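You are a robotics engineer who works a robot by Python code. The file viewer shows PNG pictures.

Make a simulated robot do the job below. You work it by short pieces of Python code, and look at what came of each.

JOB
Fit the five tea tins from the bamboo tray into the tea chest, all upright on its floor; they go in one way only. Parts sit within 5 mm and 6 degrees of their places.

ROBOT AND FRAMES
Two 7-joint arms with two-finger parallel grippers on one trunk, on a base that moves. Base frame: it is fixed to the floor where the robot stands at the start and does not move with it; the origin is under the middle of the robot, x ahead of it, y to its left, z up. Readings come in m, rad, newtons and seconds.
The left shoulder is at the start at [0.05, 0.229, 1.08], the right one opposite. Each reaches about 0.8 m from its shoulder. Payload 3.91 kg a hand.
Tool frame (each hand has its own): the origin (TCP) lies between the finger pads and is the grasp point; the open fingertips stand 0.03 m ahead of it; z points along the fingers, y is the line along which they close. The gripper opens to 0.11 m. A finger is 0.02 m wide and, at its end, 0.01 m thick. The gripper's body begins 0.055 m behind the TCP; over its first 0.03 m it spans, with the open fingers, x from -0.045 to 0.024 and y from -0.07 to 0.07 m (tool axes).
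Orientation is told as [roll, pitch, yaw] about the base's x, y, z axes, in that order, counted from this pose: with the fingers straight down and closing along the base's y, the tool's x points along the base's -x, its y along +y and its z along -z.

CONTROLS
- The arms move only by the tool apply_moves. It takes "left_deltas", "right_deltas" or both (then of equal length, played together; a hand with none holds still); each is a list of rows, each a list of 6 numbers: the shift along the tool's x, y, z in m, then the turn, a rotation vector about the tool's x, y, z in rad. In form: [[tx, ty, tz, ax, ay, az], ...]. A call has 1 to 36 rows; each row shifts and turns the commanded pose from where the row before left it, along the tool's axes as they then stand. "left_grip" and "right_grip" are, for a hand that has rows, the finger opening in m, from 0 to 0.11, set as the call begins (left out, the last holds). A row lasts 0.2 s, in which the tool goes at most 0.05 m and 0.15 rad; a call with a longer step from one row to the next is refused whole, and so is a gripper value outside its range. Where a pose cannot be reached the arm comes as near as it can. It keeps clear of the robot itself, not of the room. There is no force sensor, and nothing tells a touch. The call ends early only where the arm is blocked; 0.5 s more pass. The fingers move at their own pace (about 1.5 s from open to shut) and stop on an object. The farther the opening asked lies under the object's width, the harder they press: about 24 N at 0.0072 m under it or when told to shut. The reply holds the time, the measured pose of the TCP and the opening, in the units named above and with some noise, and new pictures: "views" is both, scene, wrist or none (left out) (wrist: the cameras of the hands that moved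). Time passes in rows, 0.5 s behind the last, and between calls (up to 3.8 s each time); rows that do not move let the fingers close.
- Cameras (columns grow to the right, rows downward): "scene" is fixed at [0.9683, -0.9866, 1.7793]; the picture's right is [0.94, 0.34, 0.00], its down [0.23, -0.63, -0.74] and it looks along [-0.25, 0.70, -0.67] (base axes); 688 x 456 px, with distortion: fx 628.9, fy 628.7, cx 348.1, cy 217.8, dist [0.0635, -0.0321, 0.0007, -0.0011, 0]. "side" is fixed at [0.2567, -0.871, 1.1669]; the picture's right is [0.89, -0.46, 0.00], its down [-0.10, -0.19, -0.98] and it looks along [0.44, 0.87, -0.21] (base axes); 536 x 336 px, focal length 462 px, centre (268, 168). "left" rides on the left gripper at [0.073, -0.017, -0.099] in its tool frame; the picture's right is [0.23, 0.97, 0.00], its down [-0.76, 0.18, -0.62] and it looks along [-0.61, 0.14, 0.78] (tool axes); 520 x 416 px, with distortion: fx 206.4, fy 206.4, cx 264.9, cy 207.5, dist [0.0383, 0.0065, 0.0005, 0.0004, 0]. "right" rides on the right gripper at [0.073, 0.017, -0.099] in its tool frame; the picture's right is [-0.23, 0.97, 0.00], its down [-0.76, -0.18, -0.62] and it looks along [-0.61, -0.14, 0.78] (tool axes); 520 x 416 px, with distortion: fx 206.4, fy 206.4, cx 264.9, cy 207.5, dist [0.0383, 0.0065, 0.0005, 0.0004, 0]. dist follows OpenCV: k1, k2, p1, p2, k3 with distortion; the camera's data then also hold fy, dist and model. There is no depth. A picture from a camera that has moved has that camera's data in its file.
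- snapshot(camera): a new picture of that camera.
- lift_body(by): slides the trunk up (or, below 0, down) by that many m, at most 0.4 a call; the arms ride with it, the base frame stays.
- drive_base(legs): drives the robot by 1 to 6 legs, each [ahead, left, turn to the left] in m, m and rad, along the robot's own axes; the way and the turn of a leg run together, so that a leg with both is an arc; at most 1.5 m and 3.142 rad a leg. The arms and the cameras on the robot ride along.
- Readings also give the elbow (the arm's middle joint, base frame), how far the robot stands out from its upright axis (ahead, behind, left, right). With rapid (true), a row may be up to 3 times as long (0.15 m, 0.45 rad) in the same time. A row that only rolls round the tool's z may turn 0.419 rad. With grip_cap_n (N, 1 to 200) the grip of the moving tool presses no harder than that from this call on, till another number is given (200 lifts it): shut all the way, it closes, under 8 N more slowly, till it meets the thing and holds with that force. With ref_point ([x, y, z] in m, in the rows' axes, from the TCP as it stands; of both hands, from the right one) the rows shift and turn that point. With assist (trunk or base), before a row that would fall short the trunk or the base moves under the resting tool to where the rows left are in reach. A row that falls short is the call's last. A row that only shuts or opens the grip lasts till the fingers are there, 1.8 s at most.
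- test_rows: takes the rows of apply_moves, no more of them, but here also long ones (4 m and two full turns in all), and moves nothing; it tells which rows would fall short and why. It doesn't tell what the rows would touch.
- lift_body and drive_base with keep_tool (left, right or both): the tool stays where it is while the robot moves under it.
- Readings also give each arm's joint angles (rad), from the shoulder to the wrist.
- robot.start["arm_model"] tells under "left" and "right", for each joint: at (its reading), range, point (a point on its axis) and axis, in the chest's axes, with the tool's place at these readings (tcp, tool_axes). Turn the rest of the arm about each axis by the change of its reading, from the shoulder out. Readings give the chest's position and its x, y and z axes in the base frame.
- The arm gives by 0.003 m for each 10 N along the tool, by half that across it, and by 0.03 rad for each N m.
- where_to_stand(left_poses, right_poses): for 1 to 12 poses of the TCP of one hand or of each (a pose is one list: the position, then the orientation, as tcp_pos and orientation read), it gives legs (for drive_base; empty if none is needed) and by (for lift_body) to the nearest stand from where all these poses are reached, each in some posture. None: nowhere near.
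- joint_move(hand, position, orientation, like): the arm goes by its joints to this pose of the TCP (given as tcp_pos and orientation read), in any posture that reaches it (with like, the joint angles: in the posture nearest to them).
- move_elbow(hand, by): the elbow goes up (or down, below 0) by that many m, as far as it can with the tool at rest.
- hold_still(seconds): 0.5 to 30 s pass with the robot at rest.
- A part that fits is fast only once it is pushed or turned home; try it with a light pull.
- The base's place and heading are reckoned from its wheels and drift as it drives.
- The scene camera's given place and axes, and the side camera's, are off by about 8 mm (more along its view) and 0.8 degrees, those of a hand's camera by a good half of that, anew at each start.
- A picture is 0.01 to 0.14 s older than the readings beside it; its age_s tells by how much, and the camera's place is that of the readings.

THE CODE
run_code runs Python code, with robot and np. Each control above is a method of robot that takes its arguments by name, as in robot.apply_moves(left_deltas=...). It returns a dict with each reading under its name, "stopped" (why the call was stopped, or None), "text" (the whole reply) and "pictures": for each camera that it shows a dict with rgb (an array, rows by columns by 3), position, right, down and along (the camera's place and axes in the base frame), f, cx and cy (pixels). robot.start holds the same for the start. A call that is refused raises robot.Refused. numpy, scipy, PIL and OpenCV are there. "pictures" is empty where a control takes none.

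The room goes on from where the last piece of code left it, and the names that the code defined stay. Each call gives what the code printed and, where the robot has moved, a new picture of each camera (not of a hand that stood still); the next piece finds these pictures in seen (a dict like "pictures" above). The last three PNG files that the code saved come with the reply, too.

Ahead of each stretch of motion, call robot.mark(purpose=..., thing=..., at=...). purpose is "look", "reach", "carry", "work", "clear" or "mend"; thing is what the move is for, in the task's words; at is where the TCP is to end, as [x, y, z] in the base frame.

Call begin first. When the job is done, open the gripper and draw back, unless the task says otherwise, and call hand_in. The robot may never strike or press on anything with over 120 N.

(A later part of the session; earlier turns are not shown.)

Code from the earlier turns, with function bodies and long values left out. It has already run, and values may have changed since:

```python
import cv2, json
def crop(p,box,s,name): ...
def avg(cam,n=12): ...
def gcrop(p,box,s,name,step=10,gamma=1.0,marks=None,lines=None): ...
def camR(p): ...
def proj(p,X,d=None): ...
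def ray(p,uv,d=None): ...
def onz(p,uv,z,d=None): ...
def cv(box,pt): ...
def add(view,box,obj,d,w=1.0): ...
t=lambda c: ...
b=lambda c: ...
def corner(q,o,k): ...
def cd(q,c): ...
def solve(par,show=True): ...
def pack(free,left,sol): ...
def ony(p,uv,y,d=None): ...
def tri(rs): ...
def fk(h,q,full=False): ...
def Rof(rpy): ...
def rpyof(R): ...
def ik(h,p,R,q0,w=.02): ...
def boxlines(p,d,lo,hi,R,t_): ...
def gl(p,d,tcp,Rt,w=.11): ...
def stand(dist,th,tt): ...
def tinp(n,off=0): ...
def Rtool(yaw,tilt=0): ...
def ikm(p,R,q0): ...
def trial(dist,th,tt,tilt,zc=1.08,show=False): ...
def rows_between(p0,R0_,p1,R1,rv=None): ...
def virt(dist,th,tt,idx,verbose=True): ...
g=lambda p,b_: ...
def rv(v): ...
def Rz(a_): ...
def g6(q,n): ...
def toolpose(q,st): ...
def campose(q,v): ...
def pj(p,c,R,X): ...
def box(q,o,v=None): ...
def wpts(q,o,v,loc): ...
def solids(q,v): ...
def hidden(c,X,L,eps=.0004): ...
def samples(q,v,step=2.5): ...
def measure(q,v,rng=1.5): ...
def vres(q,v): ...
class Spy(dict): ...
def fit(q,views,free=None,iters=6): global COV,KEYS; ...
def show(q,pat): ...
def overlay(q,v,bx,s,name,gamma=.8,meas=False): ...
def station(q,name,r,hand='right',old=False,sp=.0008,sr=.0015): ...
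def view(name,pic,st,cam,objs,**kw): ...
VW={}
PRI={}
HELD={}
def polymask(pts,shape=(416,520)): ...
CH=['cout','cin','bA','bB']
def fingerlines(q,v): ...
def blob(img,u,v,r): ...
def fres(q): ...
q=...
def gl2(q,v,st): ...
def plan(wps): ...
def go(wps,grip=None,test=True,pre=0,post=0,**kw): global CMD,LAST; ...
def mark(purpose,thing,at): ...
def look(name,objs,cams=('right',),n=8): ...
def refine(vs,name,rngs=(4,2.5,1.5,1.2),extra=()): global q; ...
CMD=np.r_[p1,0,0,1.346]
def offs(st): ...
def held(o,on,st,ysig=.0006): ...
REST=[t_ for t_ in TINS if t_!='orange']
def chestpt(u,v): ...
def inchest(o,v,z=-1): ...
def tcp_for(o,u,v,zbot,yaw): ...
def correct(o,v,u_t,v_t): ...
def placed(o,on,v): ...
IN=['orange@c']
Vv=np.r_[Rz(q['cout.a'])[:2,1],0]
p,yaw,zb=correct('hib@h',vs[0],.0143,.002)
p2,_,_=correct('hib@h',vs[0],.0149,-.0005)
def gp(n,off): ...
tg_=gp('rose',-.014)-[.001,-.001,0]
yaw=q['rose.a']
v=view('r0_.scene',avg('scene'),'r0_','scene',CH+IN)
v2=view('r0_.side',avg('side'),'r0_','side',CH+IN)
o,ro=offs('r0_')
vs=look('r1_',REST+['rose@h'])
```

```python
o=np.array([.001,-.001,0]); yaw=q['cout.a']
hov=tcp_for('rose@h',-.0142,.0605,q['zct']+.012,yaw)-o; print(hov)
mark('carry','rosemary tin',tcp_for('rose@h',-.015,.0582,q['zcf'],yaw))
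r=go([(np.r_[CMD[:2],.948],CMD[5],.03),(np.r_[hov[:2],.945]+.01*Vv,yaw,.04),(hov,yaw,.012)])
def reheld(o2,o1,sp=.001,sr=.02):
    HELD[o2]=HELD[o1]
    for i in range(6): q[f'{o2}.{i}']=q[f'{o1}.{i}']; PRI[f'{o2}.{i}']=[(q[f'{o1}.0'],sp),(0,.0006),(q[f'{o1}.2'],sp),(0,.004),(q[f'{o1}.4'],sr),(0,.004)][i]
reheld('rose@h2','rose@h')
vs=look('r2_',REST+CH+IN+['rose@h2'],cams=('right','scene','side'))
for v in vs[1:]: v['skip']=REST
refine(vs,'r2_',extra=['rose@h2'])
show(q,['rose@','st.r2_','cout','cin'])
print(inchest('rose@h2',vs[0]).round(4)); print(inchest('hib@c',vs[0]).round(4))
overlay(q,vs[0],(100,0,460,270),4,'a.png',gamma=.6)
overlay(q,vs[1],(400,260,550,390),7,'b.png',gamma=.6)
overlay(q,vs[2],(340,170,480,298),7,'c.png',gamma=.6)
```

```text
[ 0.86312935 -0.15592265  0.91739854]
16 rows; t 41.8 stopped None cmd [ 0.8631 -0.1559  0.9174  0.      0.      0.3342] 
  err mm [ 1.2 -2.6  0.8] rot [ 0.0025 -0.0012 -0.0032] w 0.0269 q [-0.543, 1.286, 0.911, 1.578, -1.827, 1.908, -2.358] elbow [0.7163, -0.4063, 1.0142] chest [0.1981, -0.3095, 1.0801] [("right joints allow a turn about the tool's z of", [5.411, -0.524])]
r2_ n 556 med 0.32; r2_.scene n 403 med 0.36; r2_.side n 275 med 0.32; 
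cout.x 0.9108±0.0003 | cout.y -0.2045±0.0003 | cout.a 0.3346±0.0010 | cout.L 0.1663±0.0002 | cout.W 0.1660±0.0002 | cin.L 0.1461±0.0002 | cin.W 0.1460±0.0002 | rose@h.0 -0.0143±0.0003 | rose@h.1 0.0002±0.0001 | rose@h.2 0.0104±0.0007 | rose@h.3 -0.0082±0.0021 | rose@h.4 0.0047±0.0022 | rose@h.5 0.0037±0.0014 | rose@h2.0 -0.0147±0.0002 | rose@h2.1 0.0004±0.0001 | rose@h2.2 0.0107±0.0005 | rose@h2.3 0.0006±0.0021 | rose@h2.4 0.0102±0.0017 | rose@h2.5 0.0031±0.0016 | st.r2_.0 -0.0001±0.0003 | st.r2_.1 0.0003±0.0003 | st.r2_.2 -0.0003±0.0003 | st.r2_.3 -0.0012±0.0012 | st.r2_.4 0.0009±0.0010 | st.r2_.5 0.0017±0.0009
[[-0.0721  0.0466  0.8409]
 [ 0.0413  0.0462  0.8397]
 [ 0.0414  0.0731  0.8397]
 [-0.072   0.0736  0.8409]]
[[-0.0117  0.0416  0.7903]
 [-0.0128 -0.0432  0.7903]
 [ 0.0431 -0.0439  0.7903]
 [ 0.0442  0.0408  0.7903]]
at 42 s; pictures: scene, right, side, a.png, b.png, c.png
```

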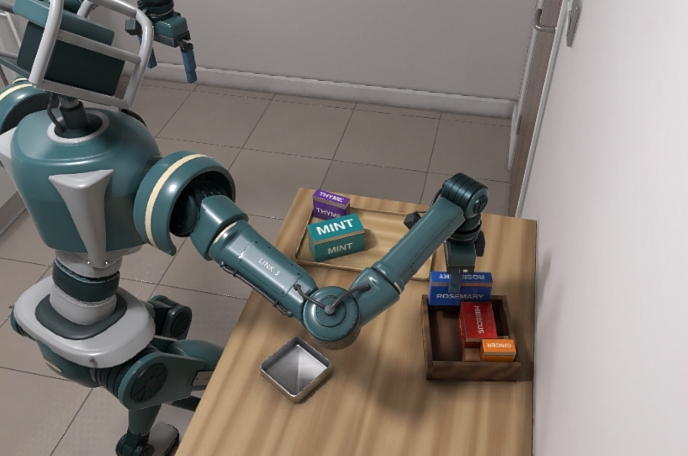

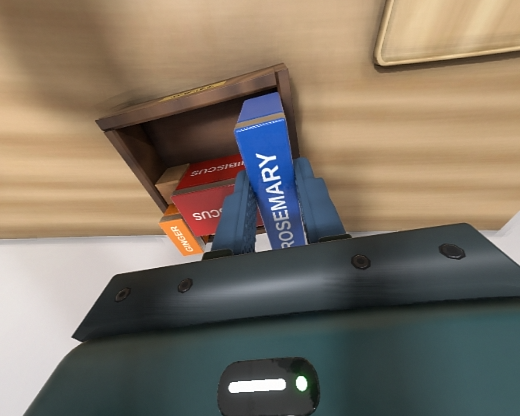

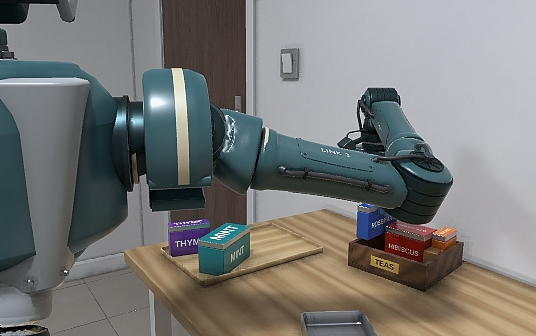

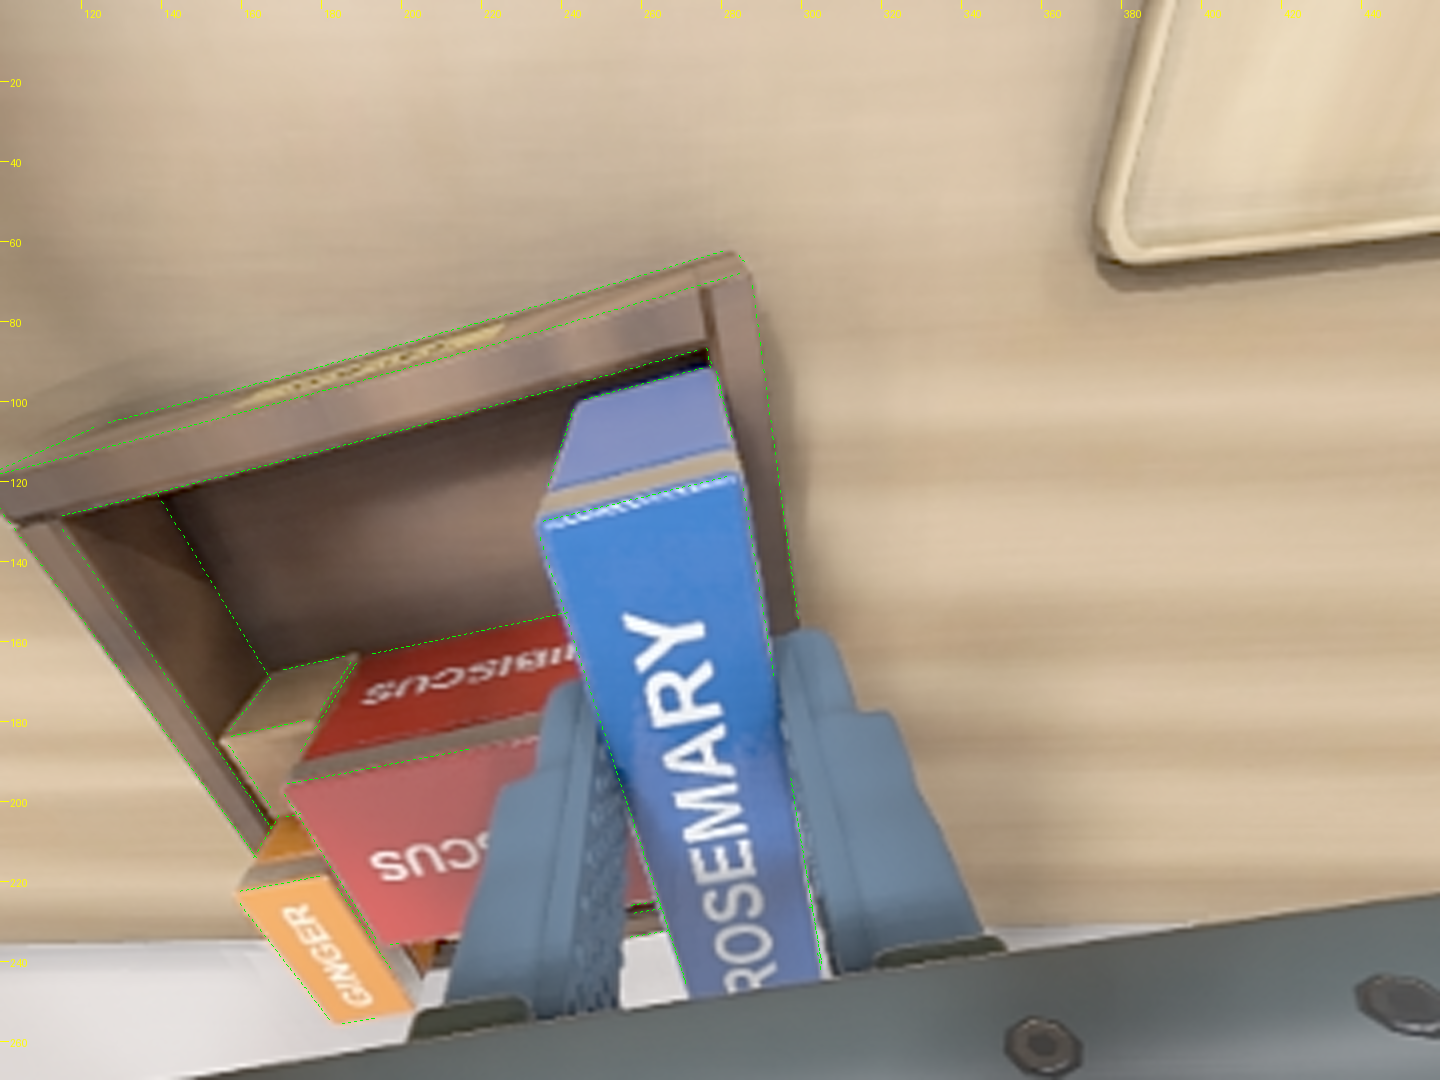

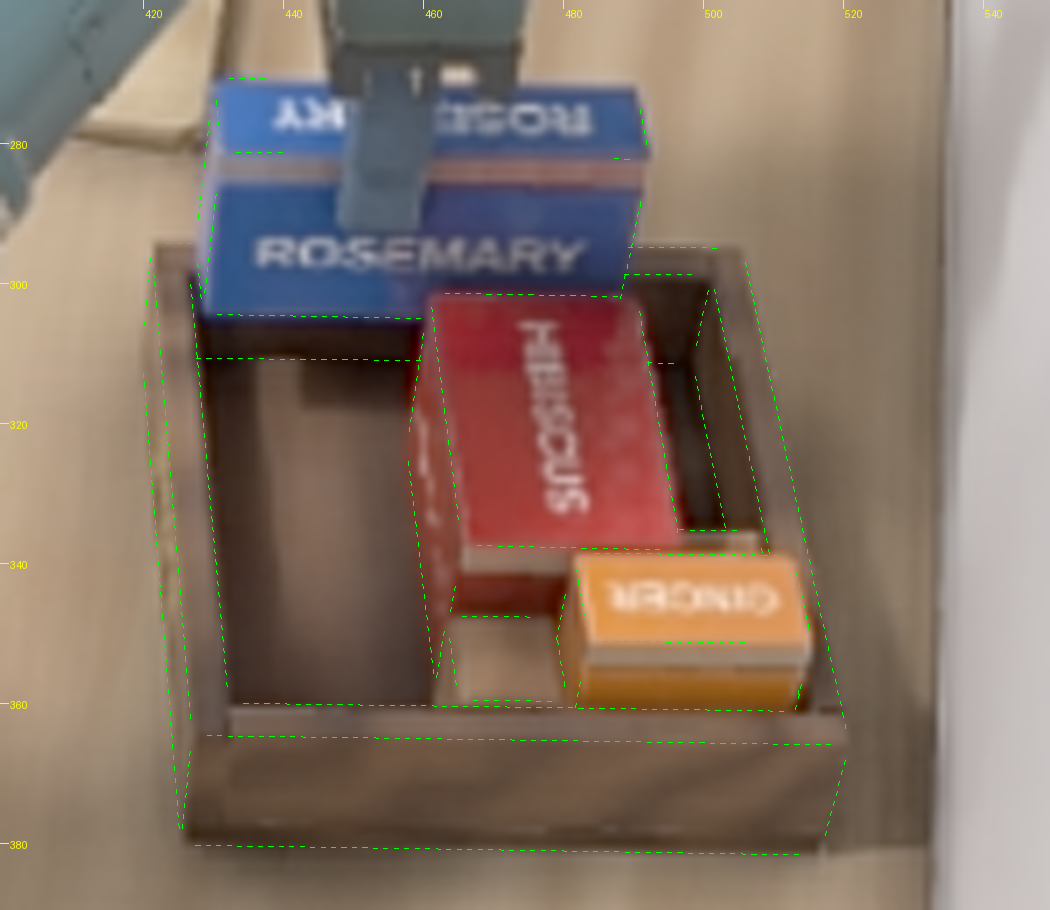

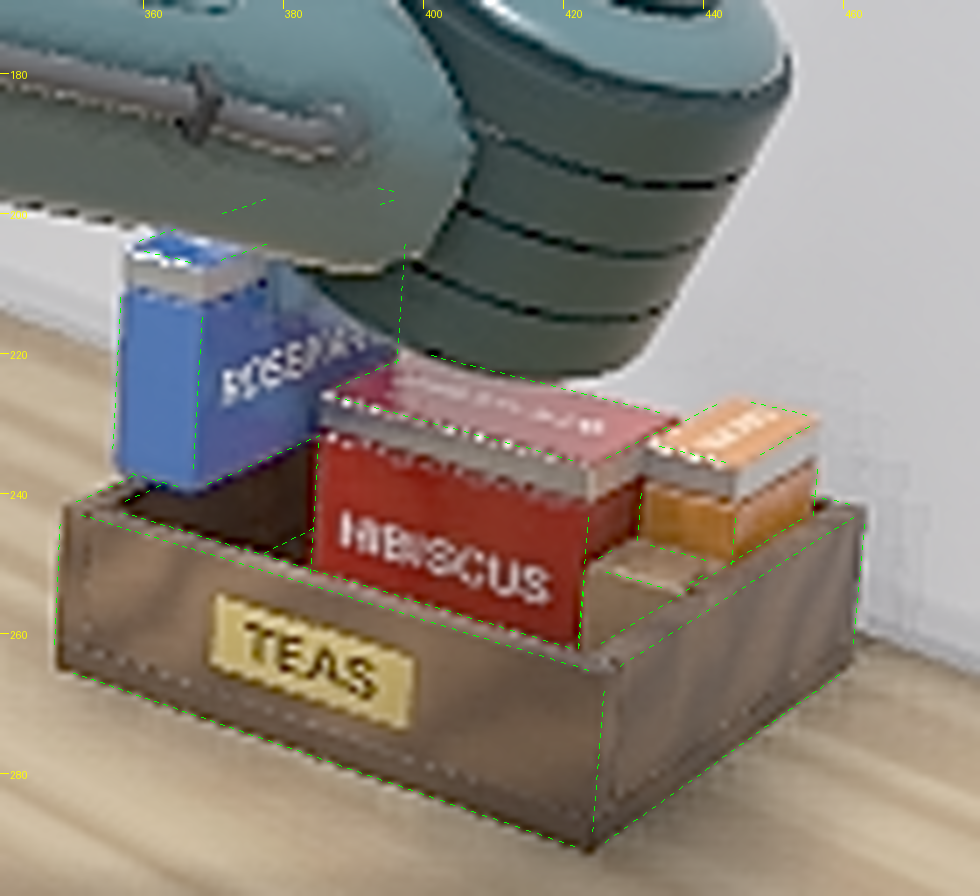

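```python
p,yaw,zb=correct('rose@h2',vs[0],-.0140,.0572)
r=go([(p-[0,0,.003],yaw,.01),(p+[0,0,q['zct']-.010-zb],yaw,.007)])
vs=look('r3_',CH+IN+['rose@h2']); refine(vs,'r3_')
show(q,['rose@h2','st.r3_']); print(inchest('rose@h2',vs[0]).round(4))
overlay(q,vs[0],(100,0,460,270),3,'a.png',gamma=.6)
```

```text
foot [-0.0153  0.0599  0.8403] ang -0.004 shift mm [ 2.2 -2.1  0. ]
6 rows; t 43.3 stopped None cmd [ 0.8653 -0.158   0.8959  0.      0.      0.3382] 
  err mm [ 3.  -0.8 -0. ] rot [ 0.0019 -0.0025  0.0018] w 0.0269 q [-0.555, 1.262, 0.876, 1.571, -1.843, 1.857, -2.382] elbow [0.7165, -0.4068, 1.0045] chest [0.1981, -0.3095, 1.0801] [("right joints allow a turn about the tool's z of", [5.411, -0.524])]
r3_ n 636 med 0.29; 
rose@h2.0 -0.0146±0.0002 | rose@h2.1 0.0005±0.0001 | rose@h2.2 0.0105±0.0005 | rose@h2.3 0.0009±0.0018 | rose@h2.4 0.0100±0.0013 | rose@h2.5 0.0011±0.0015 | st.r3_.0 -0.0007±0.0003 | st.r3_.1 -0.0006±0.0003 | st.r3_.2 -0.0003±0.0003 | st.r3_.3 -0.0025±0.0012 | st.r3_.4 0.0017±0.0011 | st.r3_.5 -0.0002±0.0008
[[-0.0698  0.0436  0.8198]
 [ 0.0435  0.0442  0.8185]
 [ 0.0434  0.0711  0.8184]
 [-0.0699  0.0706  0.8197]]
at 43 s; pictures: scene, right, side, a.png
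```

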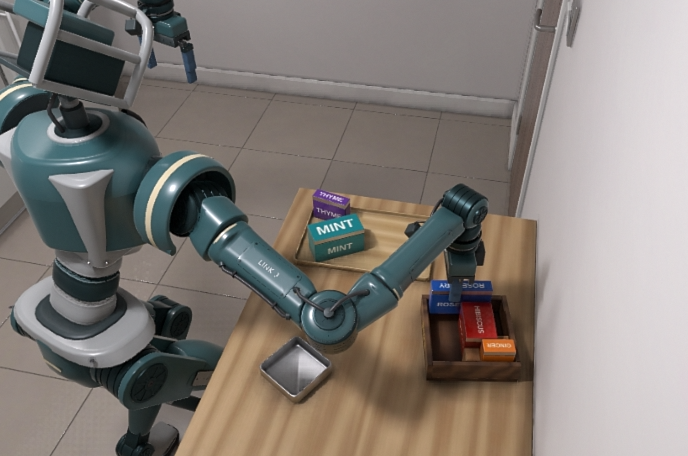

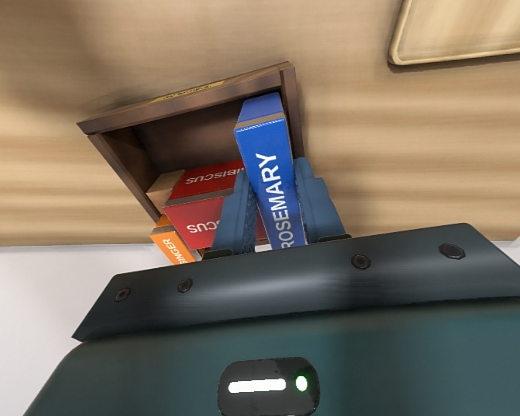

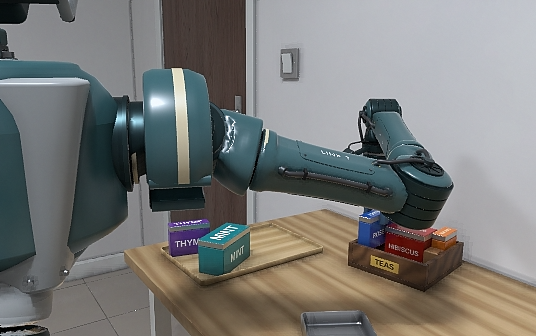

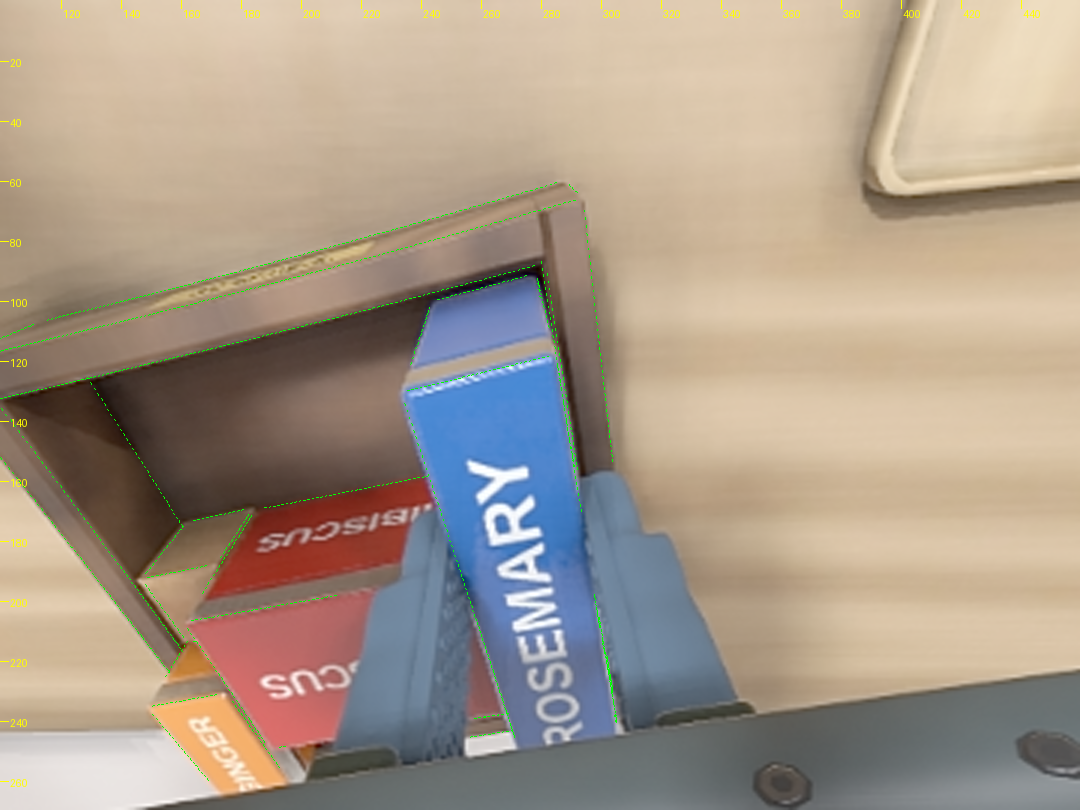

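```python
p,yaw,zb=correct('rose@h2',vs[0],-.0152,.0583)
r=go([(p+[0,0,q['zcf']-zb],yaw,.009)])
reheld('rose@h3','rose@h2',sr=.01)
vs=look('r4_',CH+IN+['rose@h3'],cams=('right','scene')); refine(vs,'r4_')
show(q,['rose@h3','st.r4_']); print(inchest('rose@h3',vs[0]).round(4))
overlay(q,vs[0],(100,0,460,270),3,'a.png',gamma=.6)
```

```text
foot [-0.0132  0.0574  0.8191] ang 0.0048 shift mm [-2.2  0.3  0. ]
6 rows; t 44.8 stopped None cmd [ 0.8631 -0.1578  0.8672  0.      0.      0.3334] 
  err mm [-0.3 -2.4  1. ] rot [ 0.0009  0.0003 -0.0034] w 0.0269 q [-0.567, 1.232, 0.822, 1.58, -1.861, 1.791, -2.372] elbow [0.7119, -0.4145, 0.9982] chest [0.1981, -0.3095, 1.0801] [("right joints allow a turn about the tool's z of", [5.411, -0.524])]
r4_ n 609 med 0.26; r4_.scene n 379 med 0.34; 
rose@h3.0 -0.0147±0.0002 | rose@h3.1 0.0005±0.0001 | rose@h3.2 0.0101±0.0005 | rose@h3.3 -0.0020±0.0033 | rose@h3.4 0.0006±0.0045 | rose@h3.5 -0.0036±0.0019 | st.r4_.0 0.0012±0.0002 | st.r4_.1 0.0001±0.0002 | st.r4_.2 0.0005±0.0003 | st.r4_.3 0.0007±0.0011 | st.r4_.4 0.0011±0.0011 | st.r4_.5 0.0013±0.0007
[[-0.0719  0.0445  0.7914]
 [ 0.0415  0.0446  0.7912]
 [ 0.0415  0.0716  0.7913]
 [-0.0719  0.0715  0.7915]]
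at 45 s; pictures: scene, right, side, a.png
```

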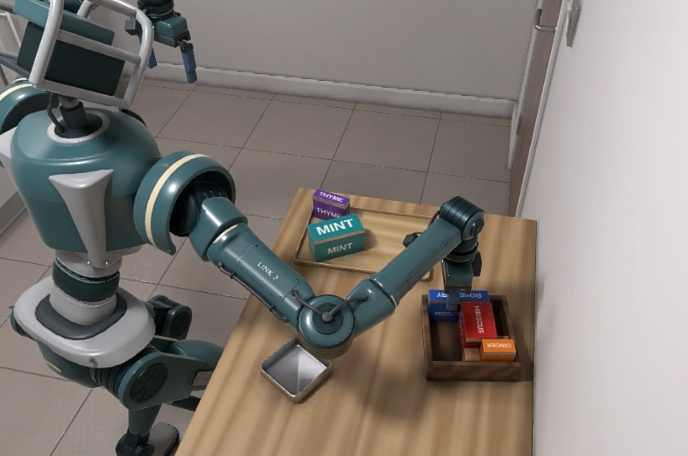

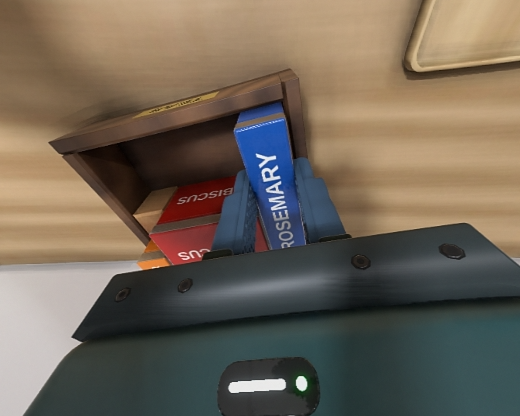

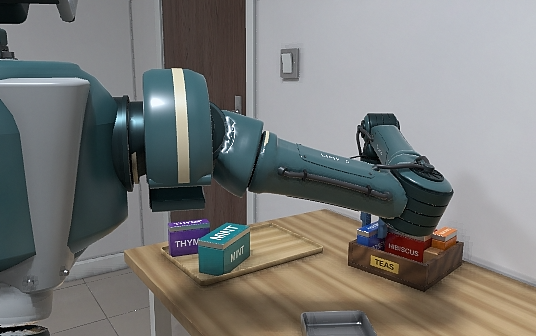

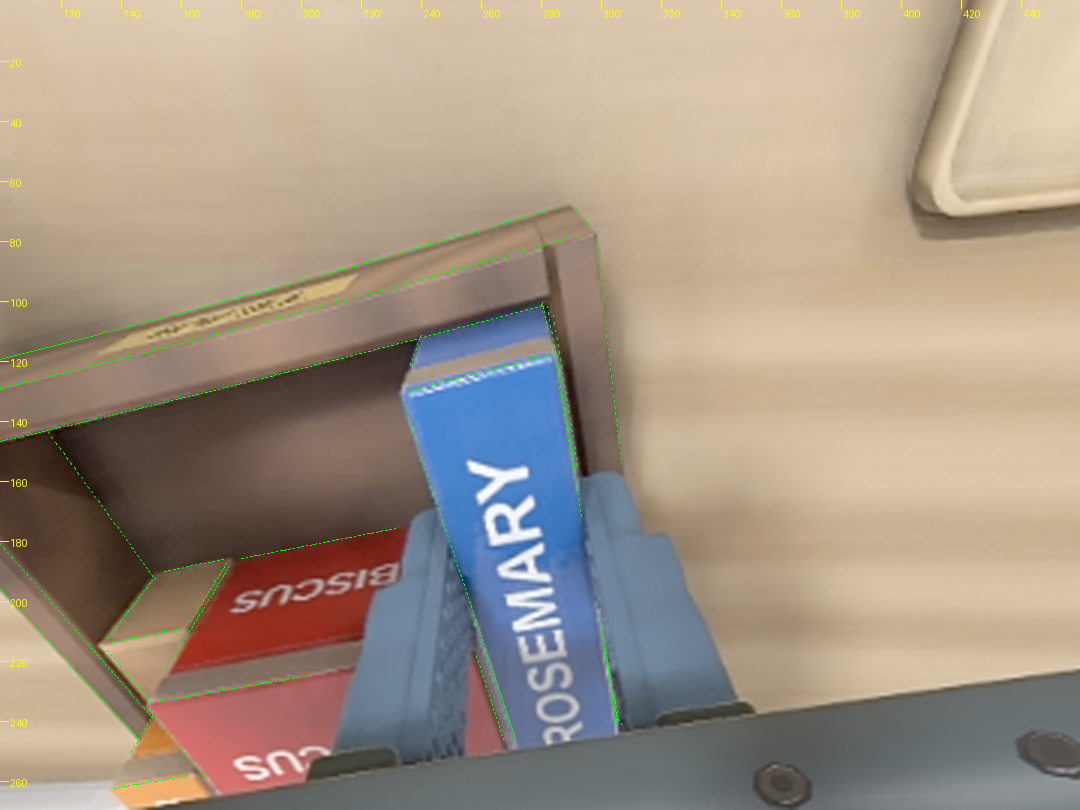

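```python
placed('rose@c','rose@h3',vs[0]); IN.append('rose@c')
mark('clear','rosemary tin',CMD[:3]+[0,0,.05])
r=go([],grip=.04,post=1)
MO=.0415
tg_=gp('mint',MO)-[.0,-.0015,0]; yaw=q['mint.a']
mark('reach','mint tin',tg_-[0,0,.0035])
r=go([(CMD[:3]+[0,0,.06],CMD[5],.025),(tg_+[.02,-.012,.065],yaw,.045),(tg_+[0,0,.05],yaw,.02)],grip=.070)
vs=look('m0',REST+CH+IN); refine(vs,'m0')
v=view('m0.scene',avg('scene'),'m0','scene',CH+IN); refine([v],'none',rngs=(1.5,1.2))
show(q,['mint','st.m0','rose@c','z']); print(inchest('rose@c',v).round(4)); print(inchest('hib@c',v).round(4))
overlay(q,vs[0],(60,0,460,280),3,'a.png')
overlay(q,v,(410,280,540,390),8,'b.png',gamma=.6)
```

```text
1 rows; t 45.4 stopped None cmd [ 0.8631 -0.1578  0.8672  0.      0.      0.3334] 
  err mm [-0.3 -2.4  1. ] rot [ 0.0009  0.0003 -0.0034] w 0.04 q [-0.567, 1.232, 0.822, 1.58, -1.861, 1.791, -2.372] elbow [0.7119, -0.4145, 0.9982] chest [0.1981, -0.3095, 1.0801] [("right joints allow a turn about the tool's z of", [5.411, -0.524])]
13 rows; t 48.3 stopped None cmd [ 0.611  -0.0191  0.9111  0.      0.      0.6895] 
  err mm [-0.1 -2.   1.1] rot [0.0003 0.0028 0.0005] w 0.0701 q [-0.742, 1.904, 0.686, 2.084, -1.395, 1.379, -1.772] elbow [0.7329, -0.2934, 1.1531] chest [0.1976, -0.3088, 1.0828] [("right joints allow a turn about the tool's z of", [5.061, -1.222])]
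m0 n 659 med 0.18; 
m0.scene n 413 med 0.36; 
ztt 0.8507±0.0005 | zct 0.8287±0.0005 | zcb 0.7801±0.0005 | zcf 0.7903±0.0005 | zbt 0.8277±0.0005 | mint.x 0.5790±0.0003 | mint.y -0.0471±0.0003 | mint.a 0.6902±0.0012 | mint.L 0.1134±0.0002 | mint.W 0.0559±0.0001 | rose@c.x 0.8776±0.0003 | rose@c.y -0.1561±0.0003 | rose@c.a 0.3095±0.0054 | st.m0.0 0.0001±0.0003 | st.m0.1 0.0005±0.0003 | st.m0.2 -0.0000±0.0002 | st.m0.3 -0.0003±0.0010 | st.m0.4 -0.0015±0.0008 | st.m0.5 0.0010±0.0005
[[-0.0725  0.0445  0.7903]
 [ 0.0408  0.0416  0.7903]
 [ 0.0415  0.0686  0.7903]
 [-0.0718  0.0715  0.7903]]
[[-0.0116  0.0416  0.7903]
 [-0.013  -0.0434  0.7903]
 [ 0.0429 -0.0444  0.7903]
 [ 0.0444  0.0407  0.7903]]
at 48 s; pictures: scene, right, side, a.png, b.png
```

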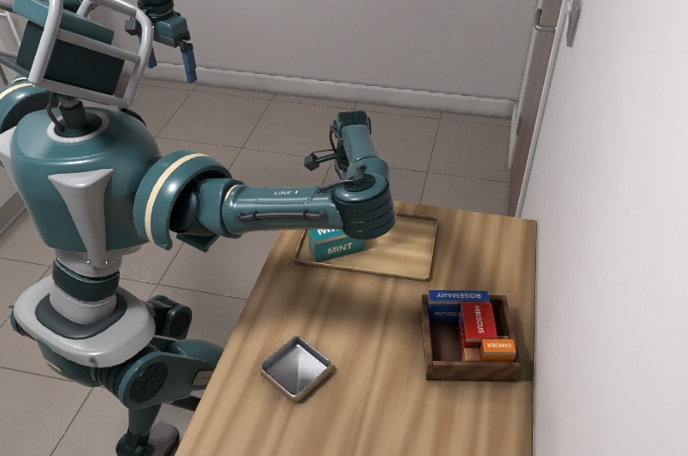

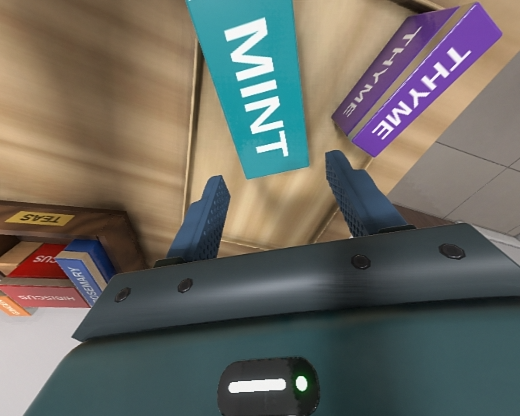

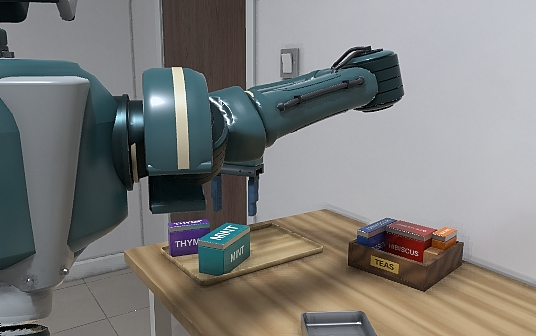

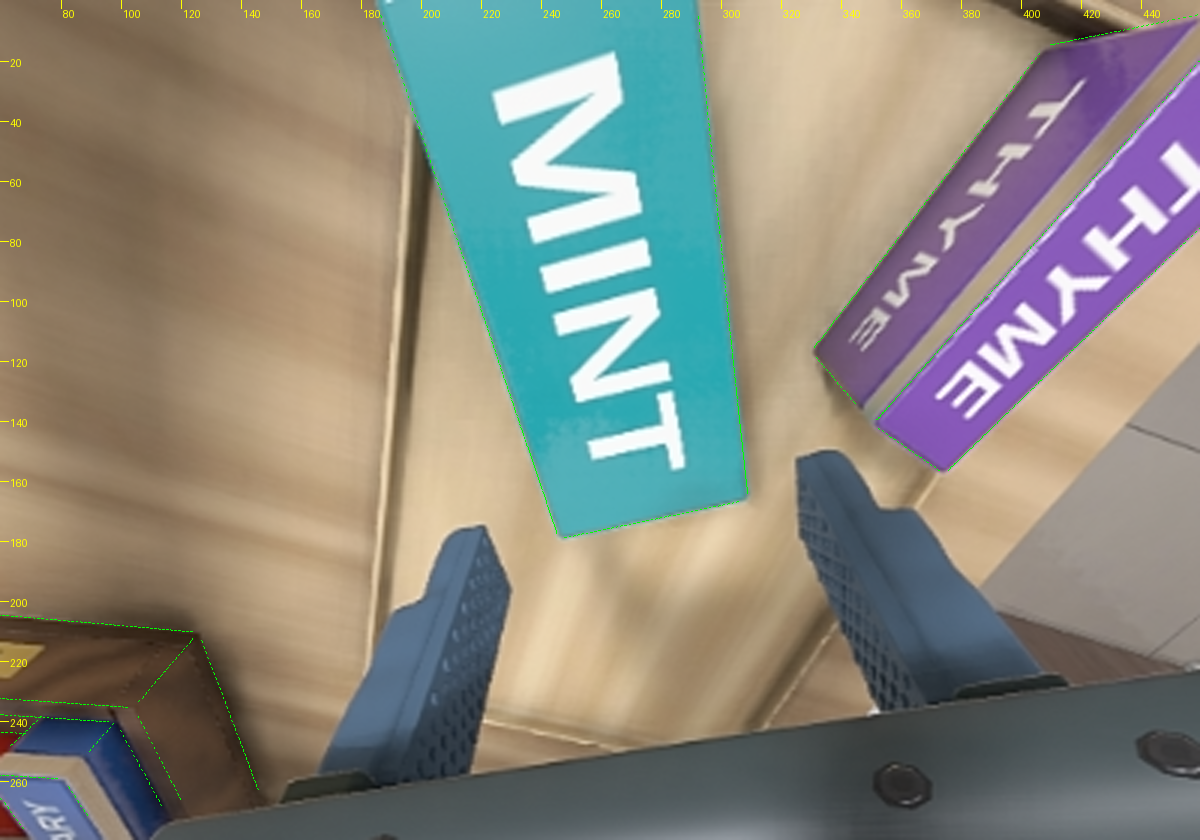

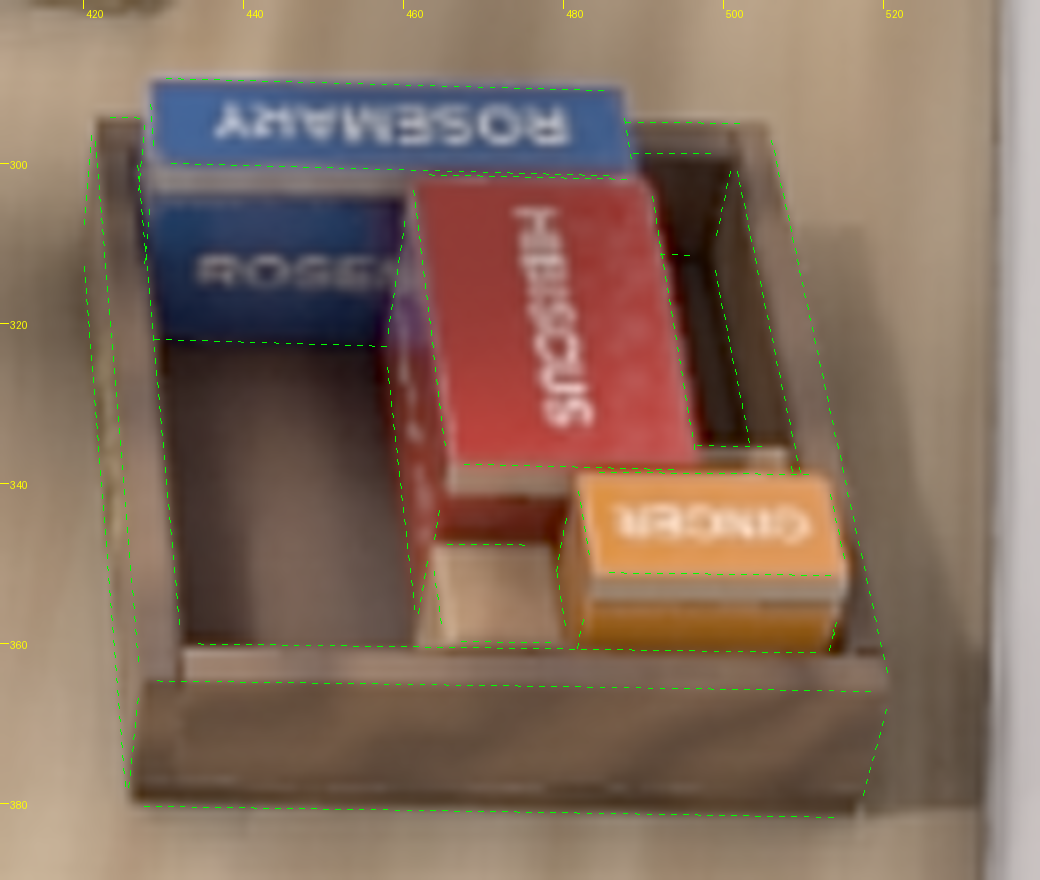

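```python
o,ro=offs('m0'); print(o,ro)
r=go([(gp('mint',MO+.0005)-o-[0,0,.004],q['mint.a']-ro[2],.018)])
r=go([],grip=0.,post=1)
REST.remove('mint')
vs=look('m1',REST+['mint@h']); held('mint@h','mint','m1'); PRI['mint@h.4']=(q['mint@h.4'],.004); refine(vs,'m1',extra=['mint@h'])
show(q,['mint','st.m1'])
overlay(q,vs[0],(100,0,460,270),3,'a.png')
```

```text
[ 0.00013529 -0.00216375  0.00019792] [-0.00066503  0.00162259  0.00182266]
6 rows; t 49.8 stopped None cmd [ 0.6113 -0.0182  0.857   0.      0.      0.6883] 
  err mm [-0.5 -2.3 -0.2] rot [0.0003 0.0028 0.0017] w 0.0701 q [-0.862, 1.936, 0.62, 2.075, -1.487, 1.218, -1.747] elbow [0.7331, -0.2759, 1.1466] chest [0.1977, -0.3088, 1.0828] [("right joints allow a turn about the tool's z of", [4.712, -1.222])]
1 rows; t 50.9 stopped None cmd [ 0.6113 -0.0182  0.857   0.      0.      0.6883] 
  err mm [-0.5 -2.2 -0.1] rot [0.0003 0.0028 0.0017] w 0.0563 q [-0.86, 1.936, 0.62, 2.075, -1.487, 1.218, -1.747] elbow [0.7331, -0.2759, 1.1466] chest [0.1976, -0.3088, 1.0828] [("right joints allow a turn about the tool's z of", [4.712, -1.222])]
in hand [ 0.0413 -0.      0.0061] [ 0.0007 -0.0031 -0.0004]
m1 n 485 med 0.16; 
mint.x 0.5791±0.0003 | mint.y -0.0471±0.0003 | mint.a 0.6901±0.0012 | mint.L 0.1134±0.0002 | mint.W 0.0559±0.0001 | st.m1.0 0.0002±0.0003 | st.m1.1 0.0005±0.0004 | st.m1.2 0.0001±0.0003 | st.m1.3 0.0024±0.0013 | st.m1.4 -0.0001±0.0013 | st.m1.5 -0.0002±0.0013 | mint@h.0 0.0425±0.0004 | mint@h.1 -0.0000±0.0001 | mint@h.2 0.0059±0.0005 | mint@h.3 0.0012±0.0037 | mint@h.4 -0.0015±0.0035 | mint@h.5 -0.0034±0.0019
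at 51 s; pictures: scene, right, side, a.png
```

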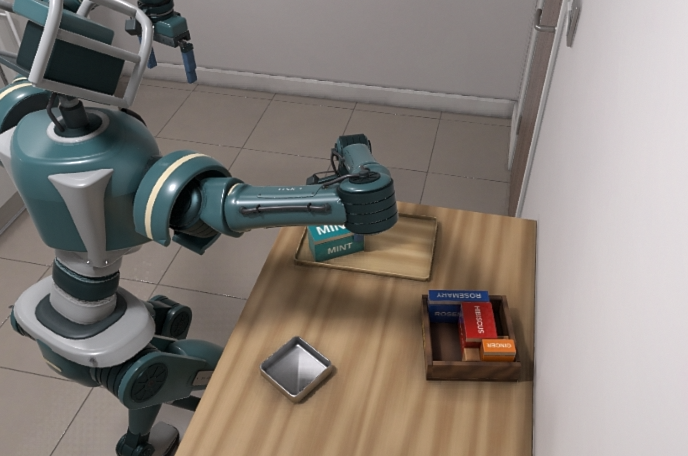

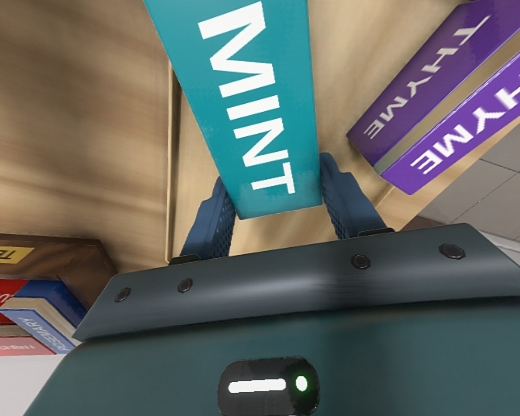

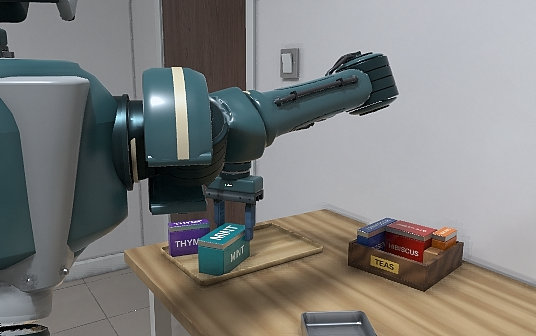

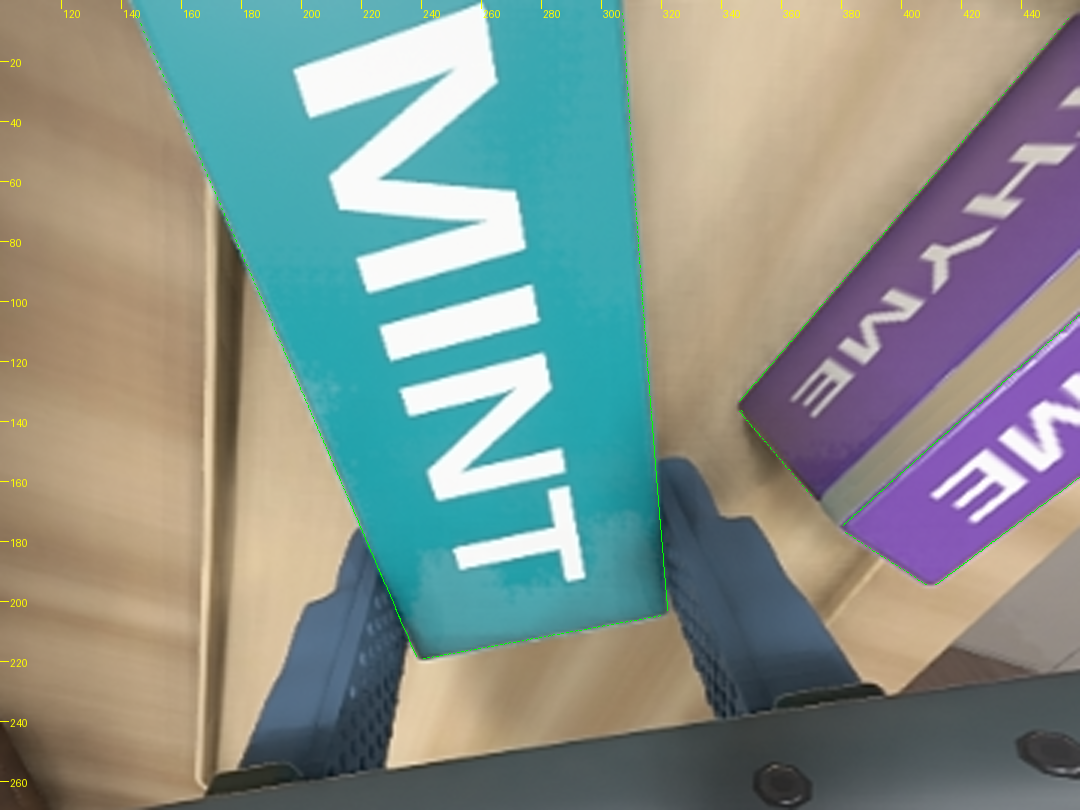

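```python
yaw=q['cout.a']-np.pi/2
mark('carry','mint tin',tcp_for('mint@h',-.0435,-.0148,q['zcf'],yaw))
r=go([(CMD[:3]+[0,0,.025],CMD[5],.01)])
def track(vref,oref,v,onew,o_n='mint'):
    """tie instance onew in view v to oref by the lettering on the lid"""
    g0=cv2.cvtColor(vref['pic']['rgb'],cv2.COLOR_RGB2HSV)[...,1]; g1=cv2.cvtColor(v['pic']['rgb'],cv2.COLOR_RGB2HSV)[...,1]
    g0=vref['pic']['rgb'][...,0]; g1=v['pic']['rgb'][...,0]
    c,R=campose(q,vref); cc,Rb_,h=box(q,oref,vref)
    poly=pj(vref['pic'],c,R,wpts(q,oref,vref,np.array([(-.75,-.72,0),(.9,-.72,0),(.9,.72,0),(-.75,.72,0)])))
    m=polymask(poly).astype(np.uint8); m[:10]=0
    p0=cv2.goodFeaturesToTrack(g0,40,.15,5,mask=m); p1,st_,er=cv2.calcOpticalFlowPyrLK(g0,g1,p0,None,winSize=(13,13),maxLevel=2)
    p0=p0[st_[:,0]>0,0]; p1=p1[st_[:,0]>0,0]; pic=vref['pic']
    K=np.array([[pic['f'],0,pic['cx']],[0,pic['f'],pic['cy']],[0,0,1]]); d=np.c_[cv2.undistortPoints(p0[:,None].astype(float),K,np.array(pic['dist'])).reshape(-1,2),np.ones(len(p0))]@R
    X=c+d*(((cc-c)@Rb_[:,2])/(d@Rb_[:,2]))[:,None]; loc=((X-cc)@Rb_)/h
    print(len(p0),'lid points, shift px',np.median(p1-p0,0).round(2),np.abs(p1-p0).max().round(2))
    return loc,p1
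def relpose(vref,oref,v,onew):
    loc,p1=track(vref,oref,v,onew); pts=[(onew,l,uv,.3) for l,uv in zip(loc,p1)]
    vv=dict(v); vv['M']={}; vv['pts']=pts
    global q
    q=fit(q,[vv],free=lambda k:k.startswith(onew+'.'),iters=6); print('lid resid',np.abs(vres(q,vv)).mean()*.3); show(q,[onew])
vref=VW['m1']
reheld('mint@h2','mint@h',sp=.003,sr=.1)
vs=look('m2',REST+['mint@h2']); relpose(vref,'mint@h',vs[0],'mint@h2'); show(q,['mint@h.'])
overlay(q,vs[0],(100,0,460,270),3,'a.png')
v=view('tmp',avg('side'),'m2','side',['mint@h2']); overlay(q,v,(160,170,330,298),7,'b.png'); del VW['tmp']
```

```text
5 rows; t 52.2 stopped None cmd [ 0.6113 -0.0182  0.882   0.      0.      0.6883] 
  err mm [ 0.1 -1.9  0.5] rot [0.0015 0.0013 0.0017] w 0.0563 q [-0.789, 1.922, 0.634, 2.086, -1.443, 1.29, -1.759] elbow [0.7353, -0.2805, 1.1555] chest [0.1977, -0.3088, 1.0828] [("right joints allow a turn about the tool's z of", [5.061, -1.222])]
33 lid points, shift px [ 0.01 -0.01] 0.07
lid resid 0.011038402990668574
mint@h2.0 0.0425±0.0000 | mint@h2.1 0.0000±0.0000 | mint@h2.2 0.0059±0.0001 | mint@h2.3 0.0004±0.0036 | mint@h2.4 -0.0013±0.0040 | mint@h2.5 -0.0031±0.0010
mint@h.0 0.0425 | mint@h.1 -0.0000 | mint@h.2 0.0059 | mint@h.3 0.0012 | mint@h.4 -0.0015 | mint@h.5 -0.0034
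at 52 s; pictures: scene, right, side, a.png, b.png
```

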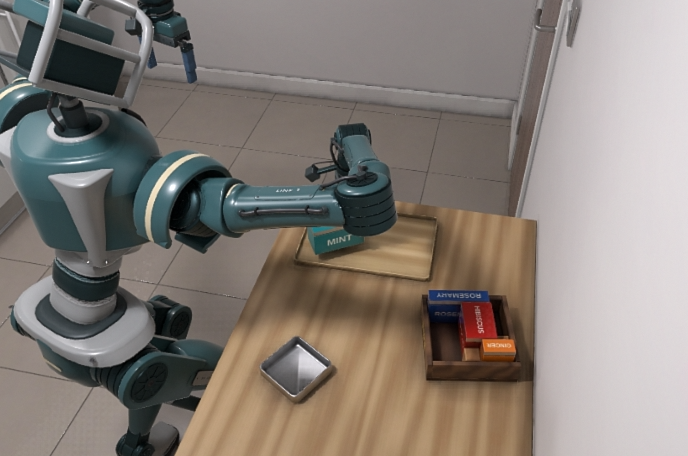

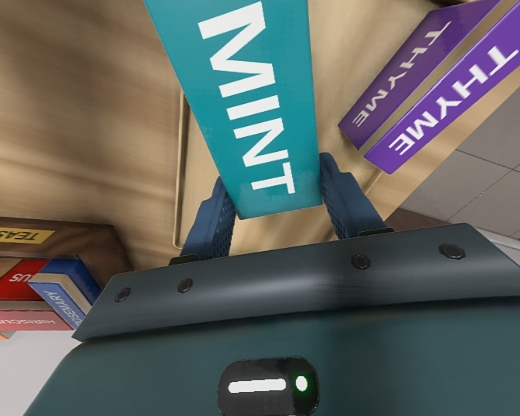

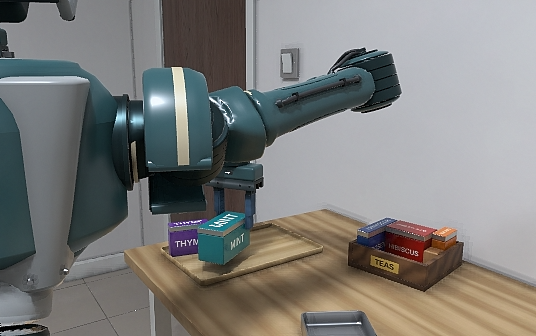

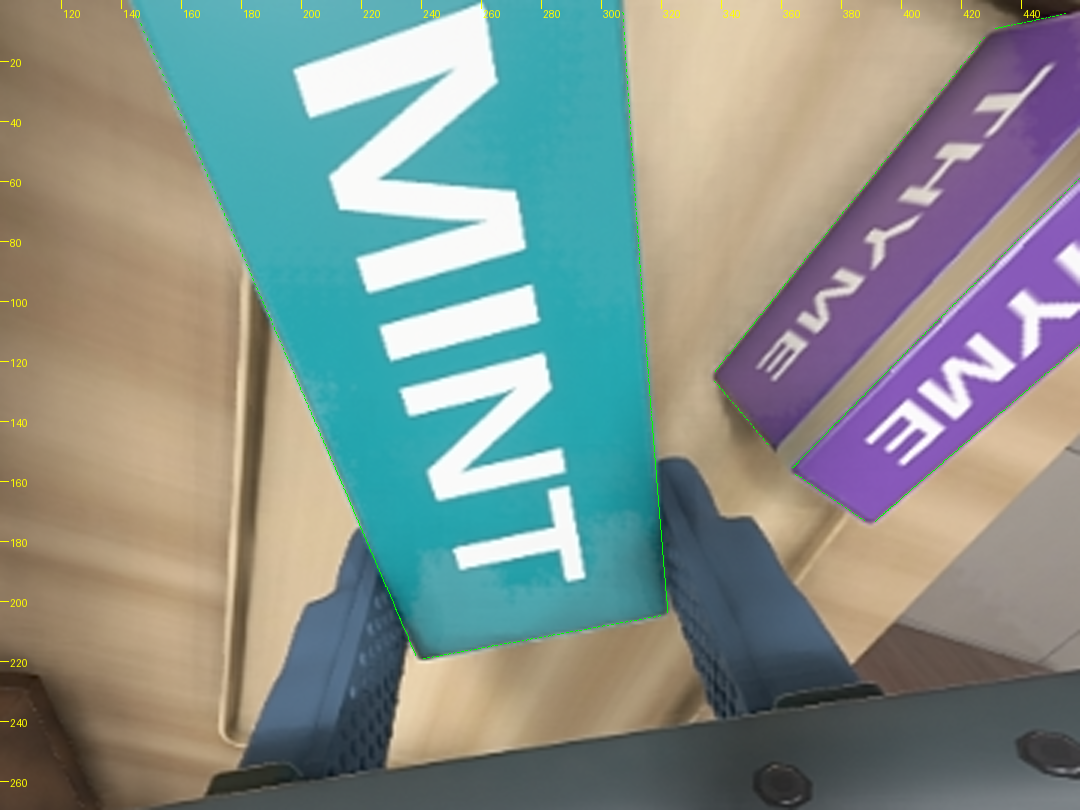

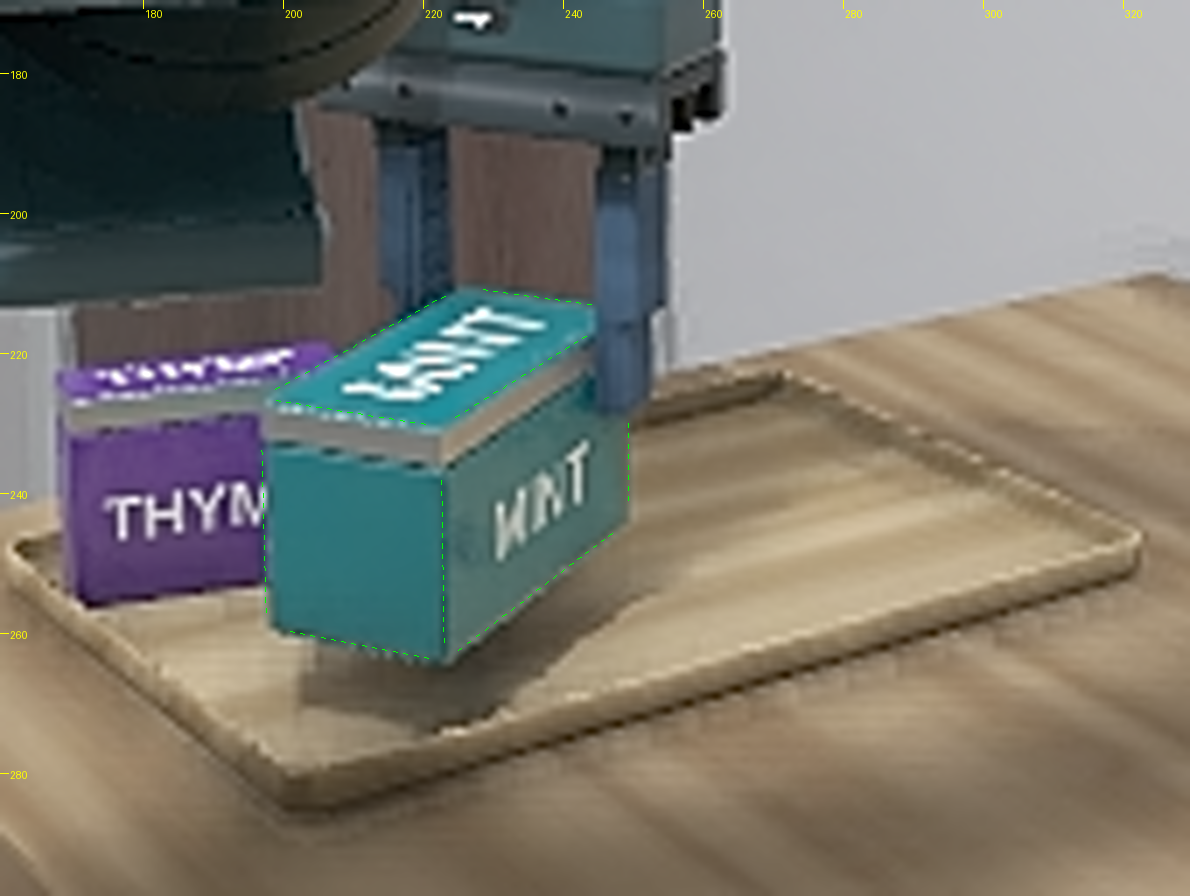

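```python
VW['m2']['objs']=REST+['mint@h']
o=np.array([.001,-.0017,.0005]); yaw=q['cout.a']-np.pi/2
hov=tcp_for('mint@h',-.0455,-.0185,q['zct']+.012,yaw)-o; print(hov)
Uv=np.r_[Rz(q['cout.a'])[:2,0],0]
r=go([(np.r_[CMD[:2]+[.005,-.005],.945],CMD[5],.03),(np.r_[hov[:2],.95]-.004*Uv-.003*Vv,yaw,.04),(hov+[0,0,.022],yaw,.012),(hov,yaw,.011)])
vs=look('m3',REST+CH+IN+['mint@h'],cams=('right','scene','side'))
for v in vs[1:]: v['skip']=REST
_=track(vref,'mint@h',vs[0],'mint@h')
refine(vs,'m3')
show(q,['mint@h.','st.m3','cout','cin'])
for o_ in ['mint@h','hib@c','rose@c']: print(o_,inchest(o_,vs[0]).round(4))
overlay(q,vs[0],(100,0,460,270),4,'a.png',gamma=.6)
overlay(q,vs[1],(400,260,550,390),7,'b.png',gamma=.6)
overlay(q,vs[2],(340,170,480,298),7,'c.png',gamma=.6)
```

```text
[ 0.8868912  -0.27535834  0.91239025]
23 rows; t 57.1 stopped None cmd [ 0.8869 -0.2754  0.9124  0.      0.     -1.236 ] 
  err mm [ 0.6 -0.9  0.3] rot [ 0.0007 -0.0019  0.004 ] w 0.0563 q [-0.974, 1.084, 1.395, 1.583, -1.85, 1.925, -1.063] elbow [0.6837, -0.474, 1.0048] chest [0.1984, -0.3086, 1.0779] [("right joints allow a turn about the tool's z of", [4.014, -1.92])]
33 lid points, shift px [-0.08 -0.1 ] 2.92
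m3 n 589 med 0.29; m3.scene n 245 med 0.34; m3.side n 213 med 0.26; 
cout.x 0.9108±0.0003 | cout.y -0.2044±0.0002 | cout.a 0.3348±0.0009 | cout.L 0.1662±0.0002 | cout.W 0.1660±0.0002 | cin.L 0.1462±0.0002 | cin.W 0.1460±0.0001 | mint@h.0 0.0425±0.0003 | mint@h.1 0.0001±0.0001 | mint@h.2 0.0058±0.0004 | mint@h.3 0.0004±0.0027 | mint@h.4 -0.0002±0.0023 | mint@h.5 -0.0044±0.0014 | st.m3.0 -0.0003±0.0003 | st.m3.1 -0.0004±0.0003 | st.m3.2 -0.0008±0.0003 | st.m3.3 -0.0010±0.0012 | st.m3.4 -0.0007±0.0011 | st.m3.5 0.0005±0.0010
mint@h [[-0.0743  0.038   0.8394]
 [-0.0734 -0.0754  0.8395]
 [-0.0175 -0.075   0.8395]
 [-0.0183  0.0384  0.8394]]
hib@c [[-0.0116  0.0415  0.7902]
 [-0.0129 -0.0436  0.7902]
 [ 0.0431 -0.0444  0.7902]
 [ 0.0444  0.0407  0.7902]]
rose@c [[-0.0725  0.0445  0.7902]
 [ 0.0408  0.0416  0.7902]
 [ 0.0415  0.0686  0.7902]
 [-0.0718  0.0715  0.7902]]
at 57 s; pictures: scene, right, side, a.png, b.png, c.png
```

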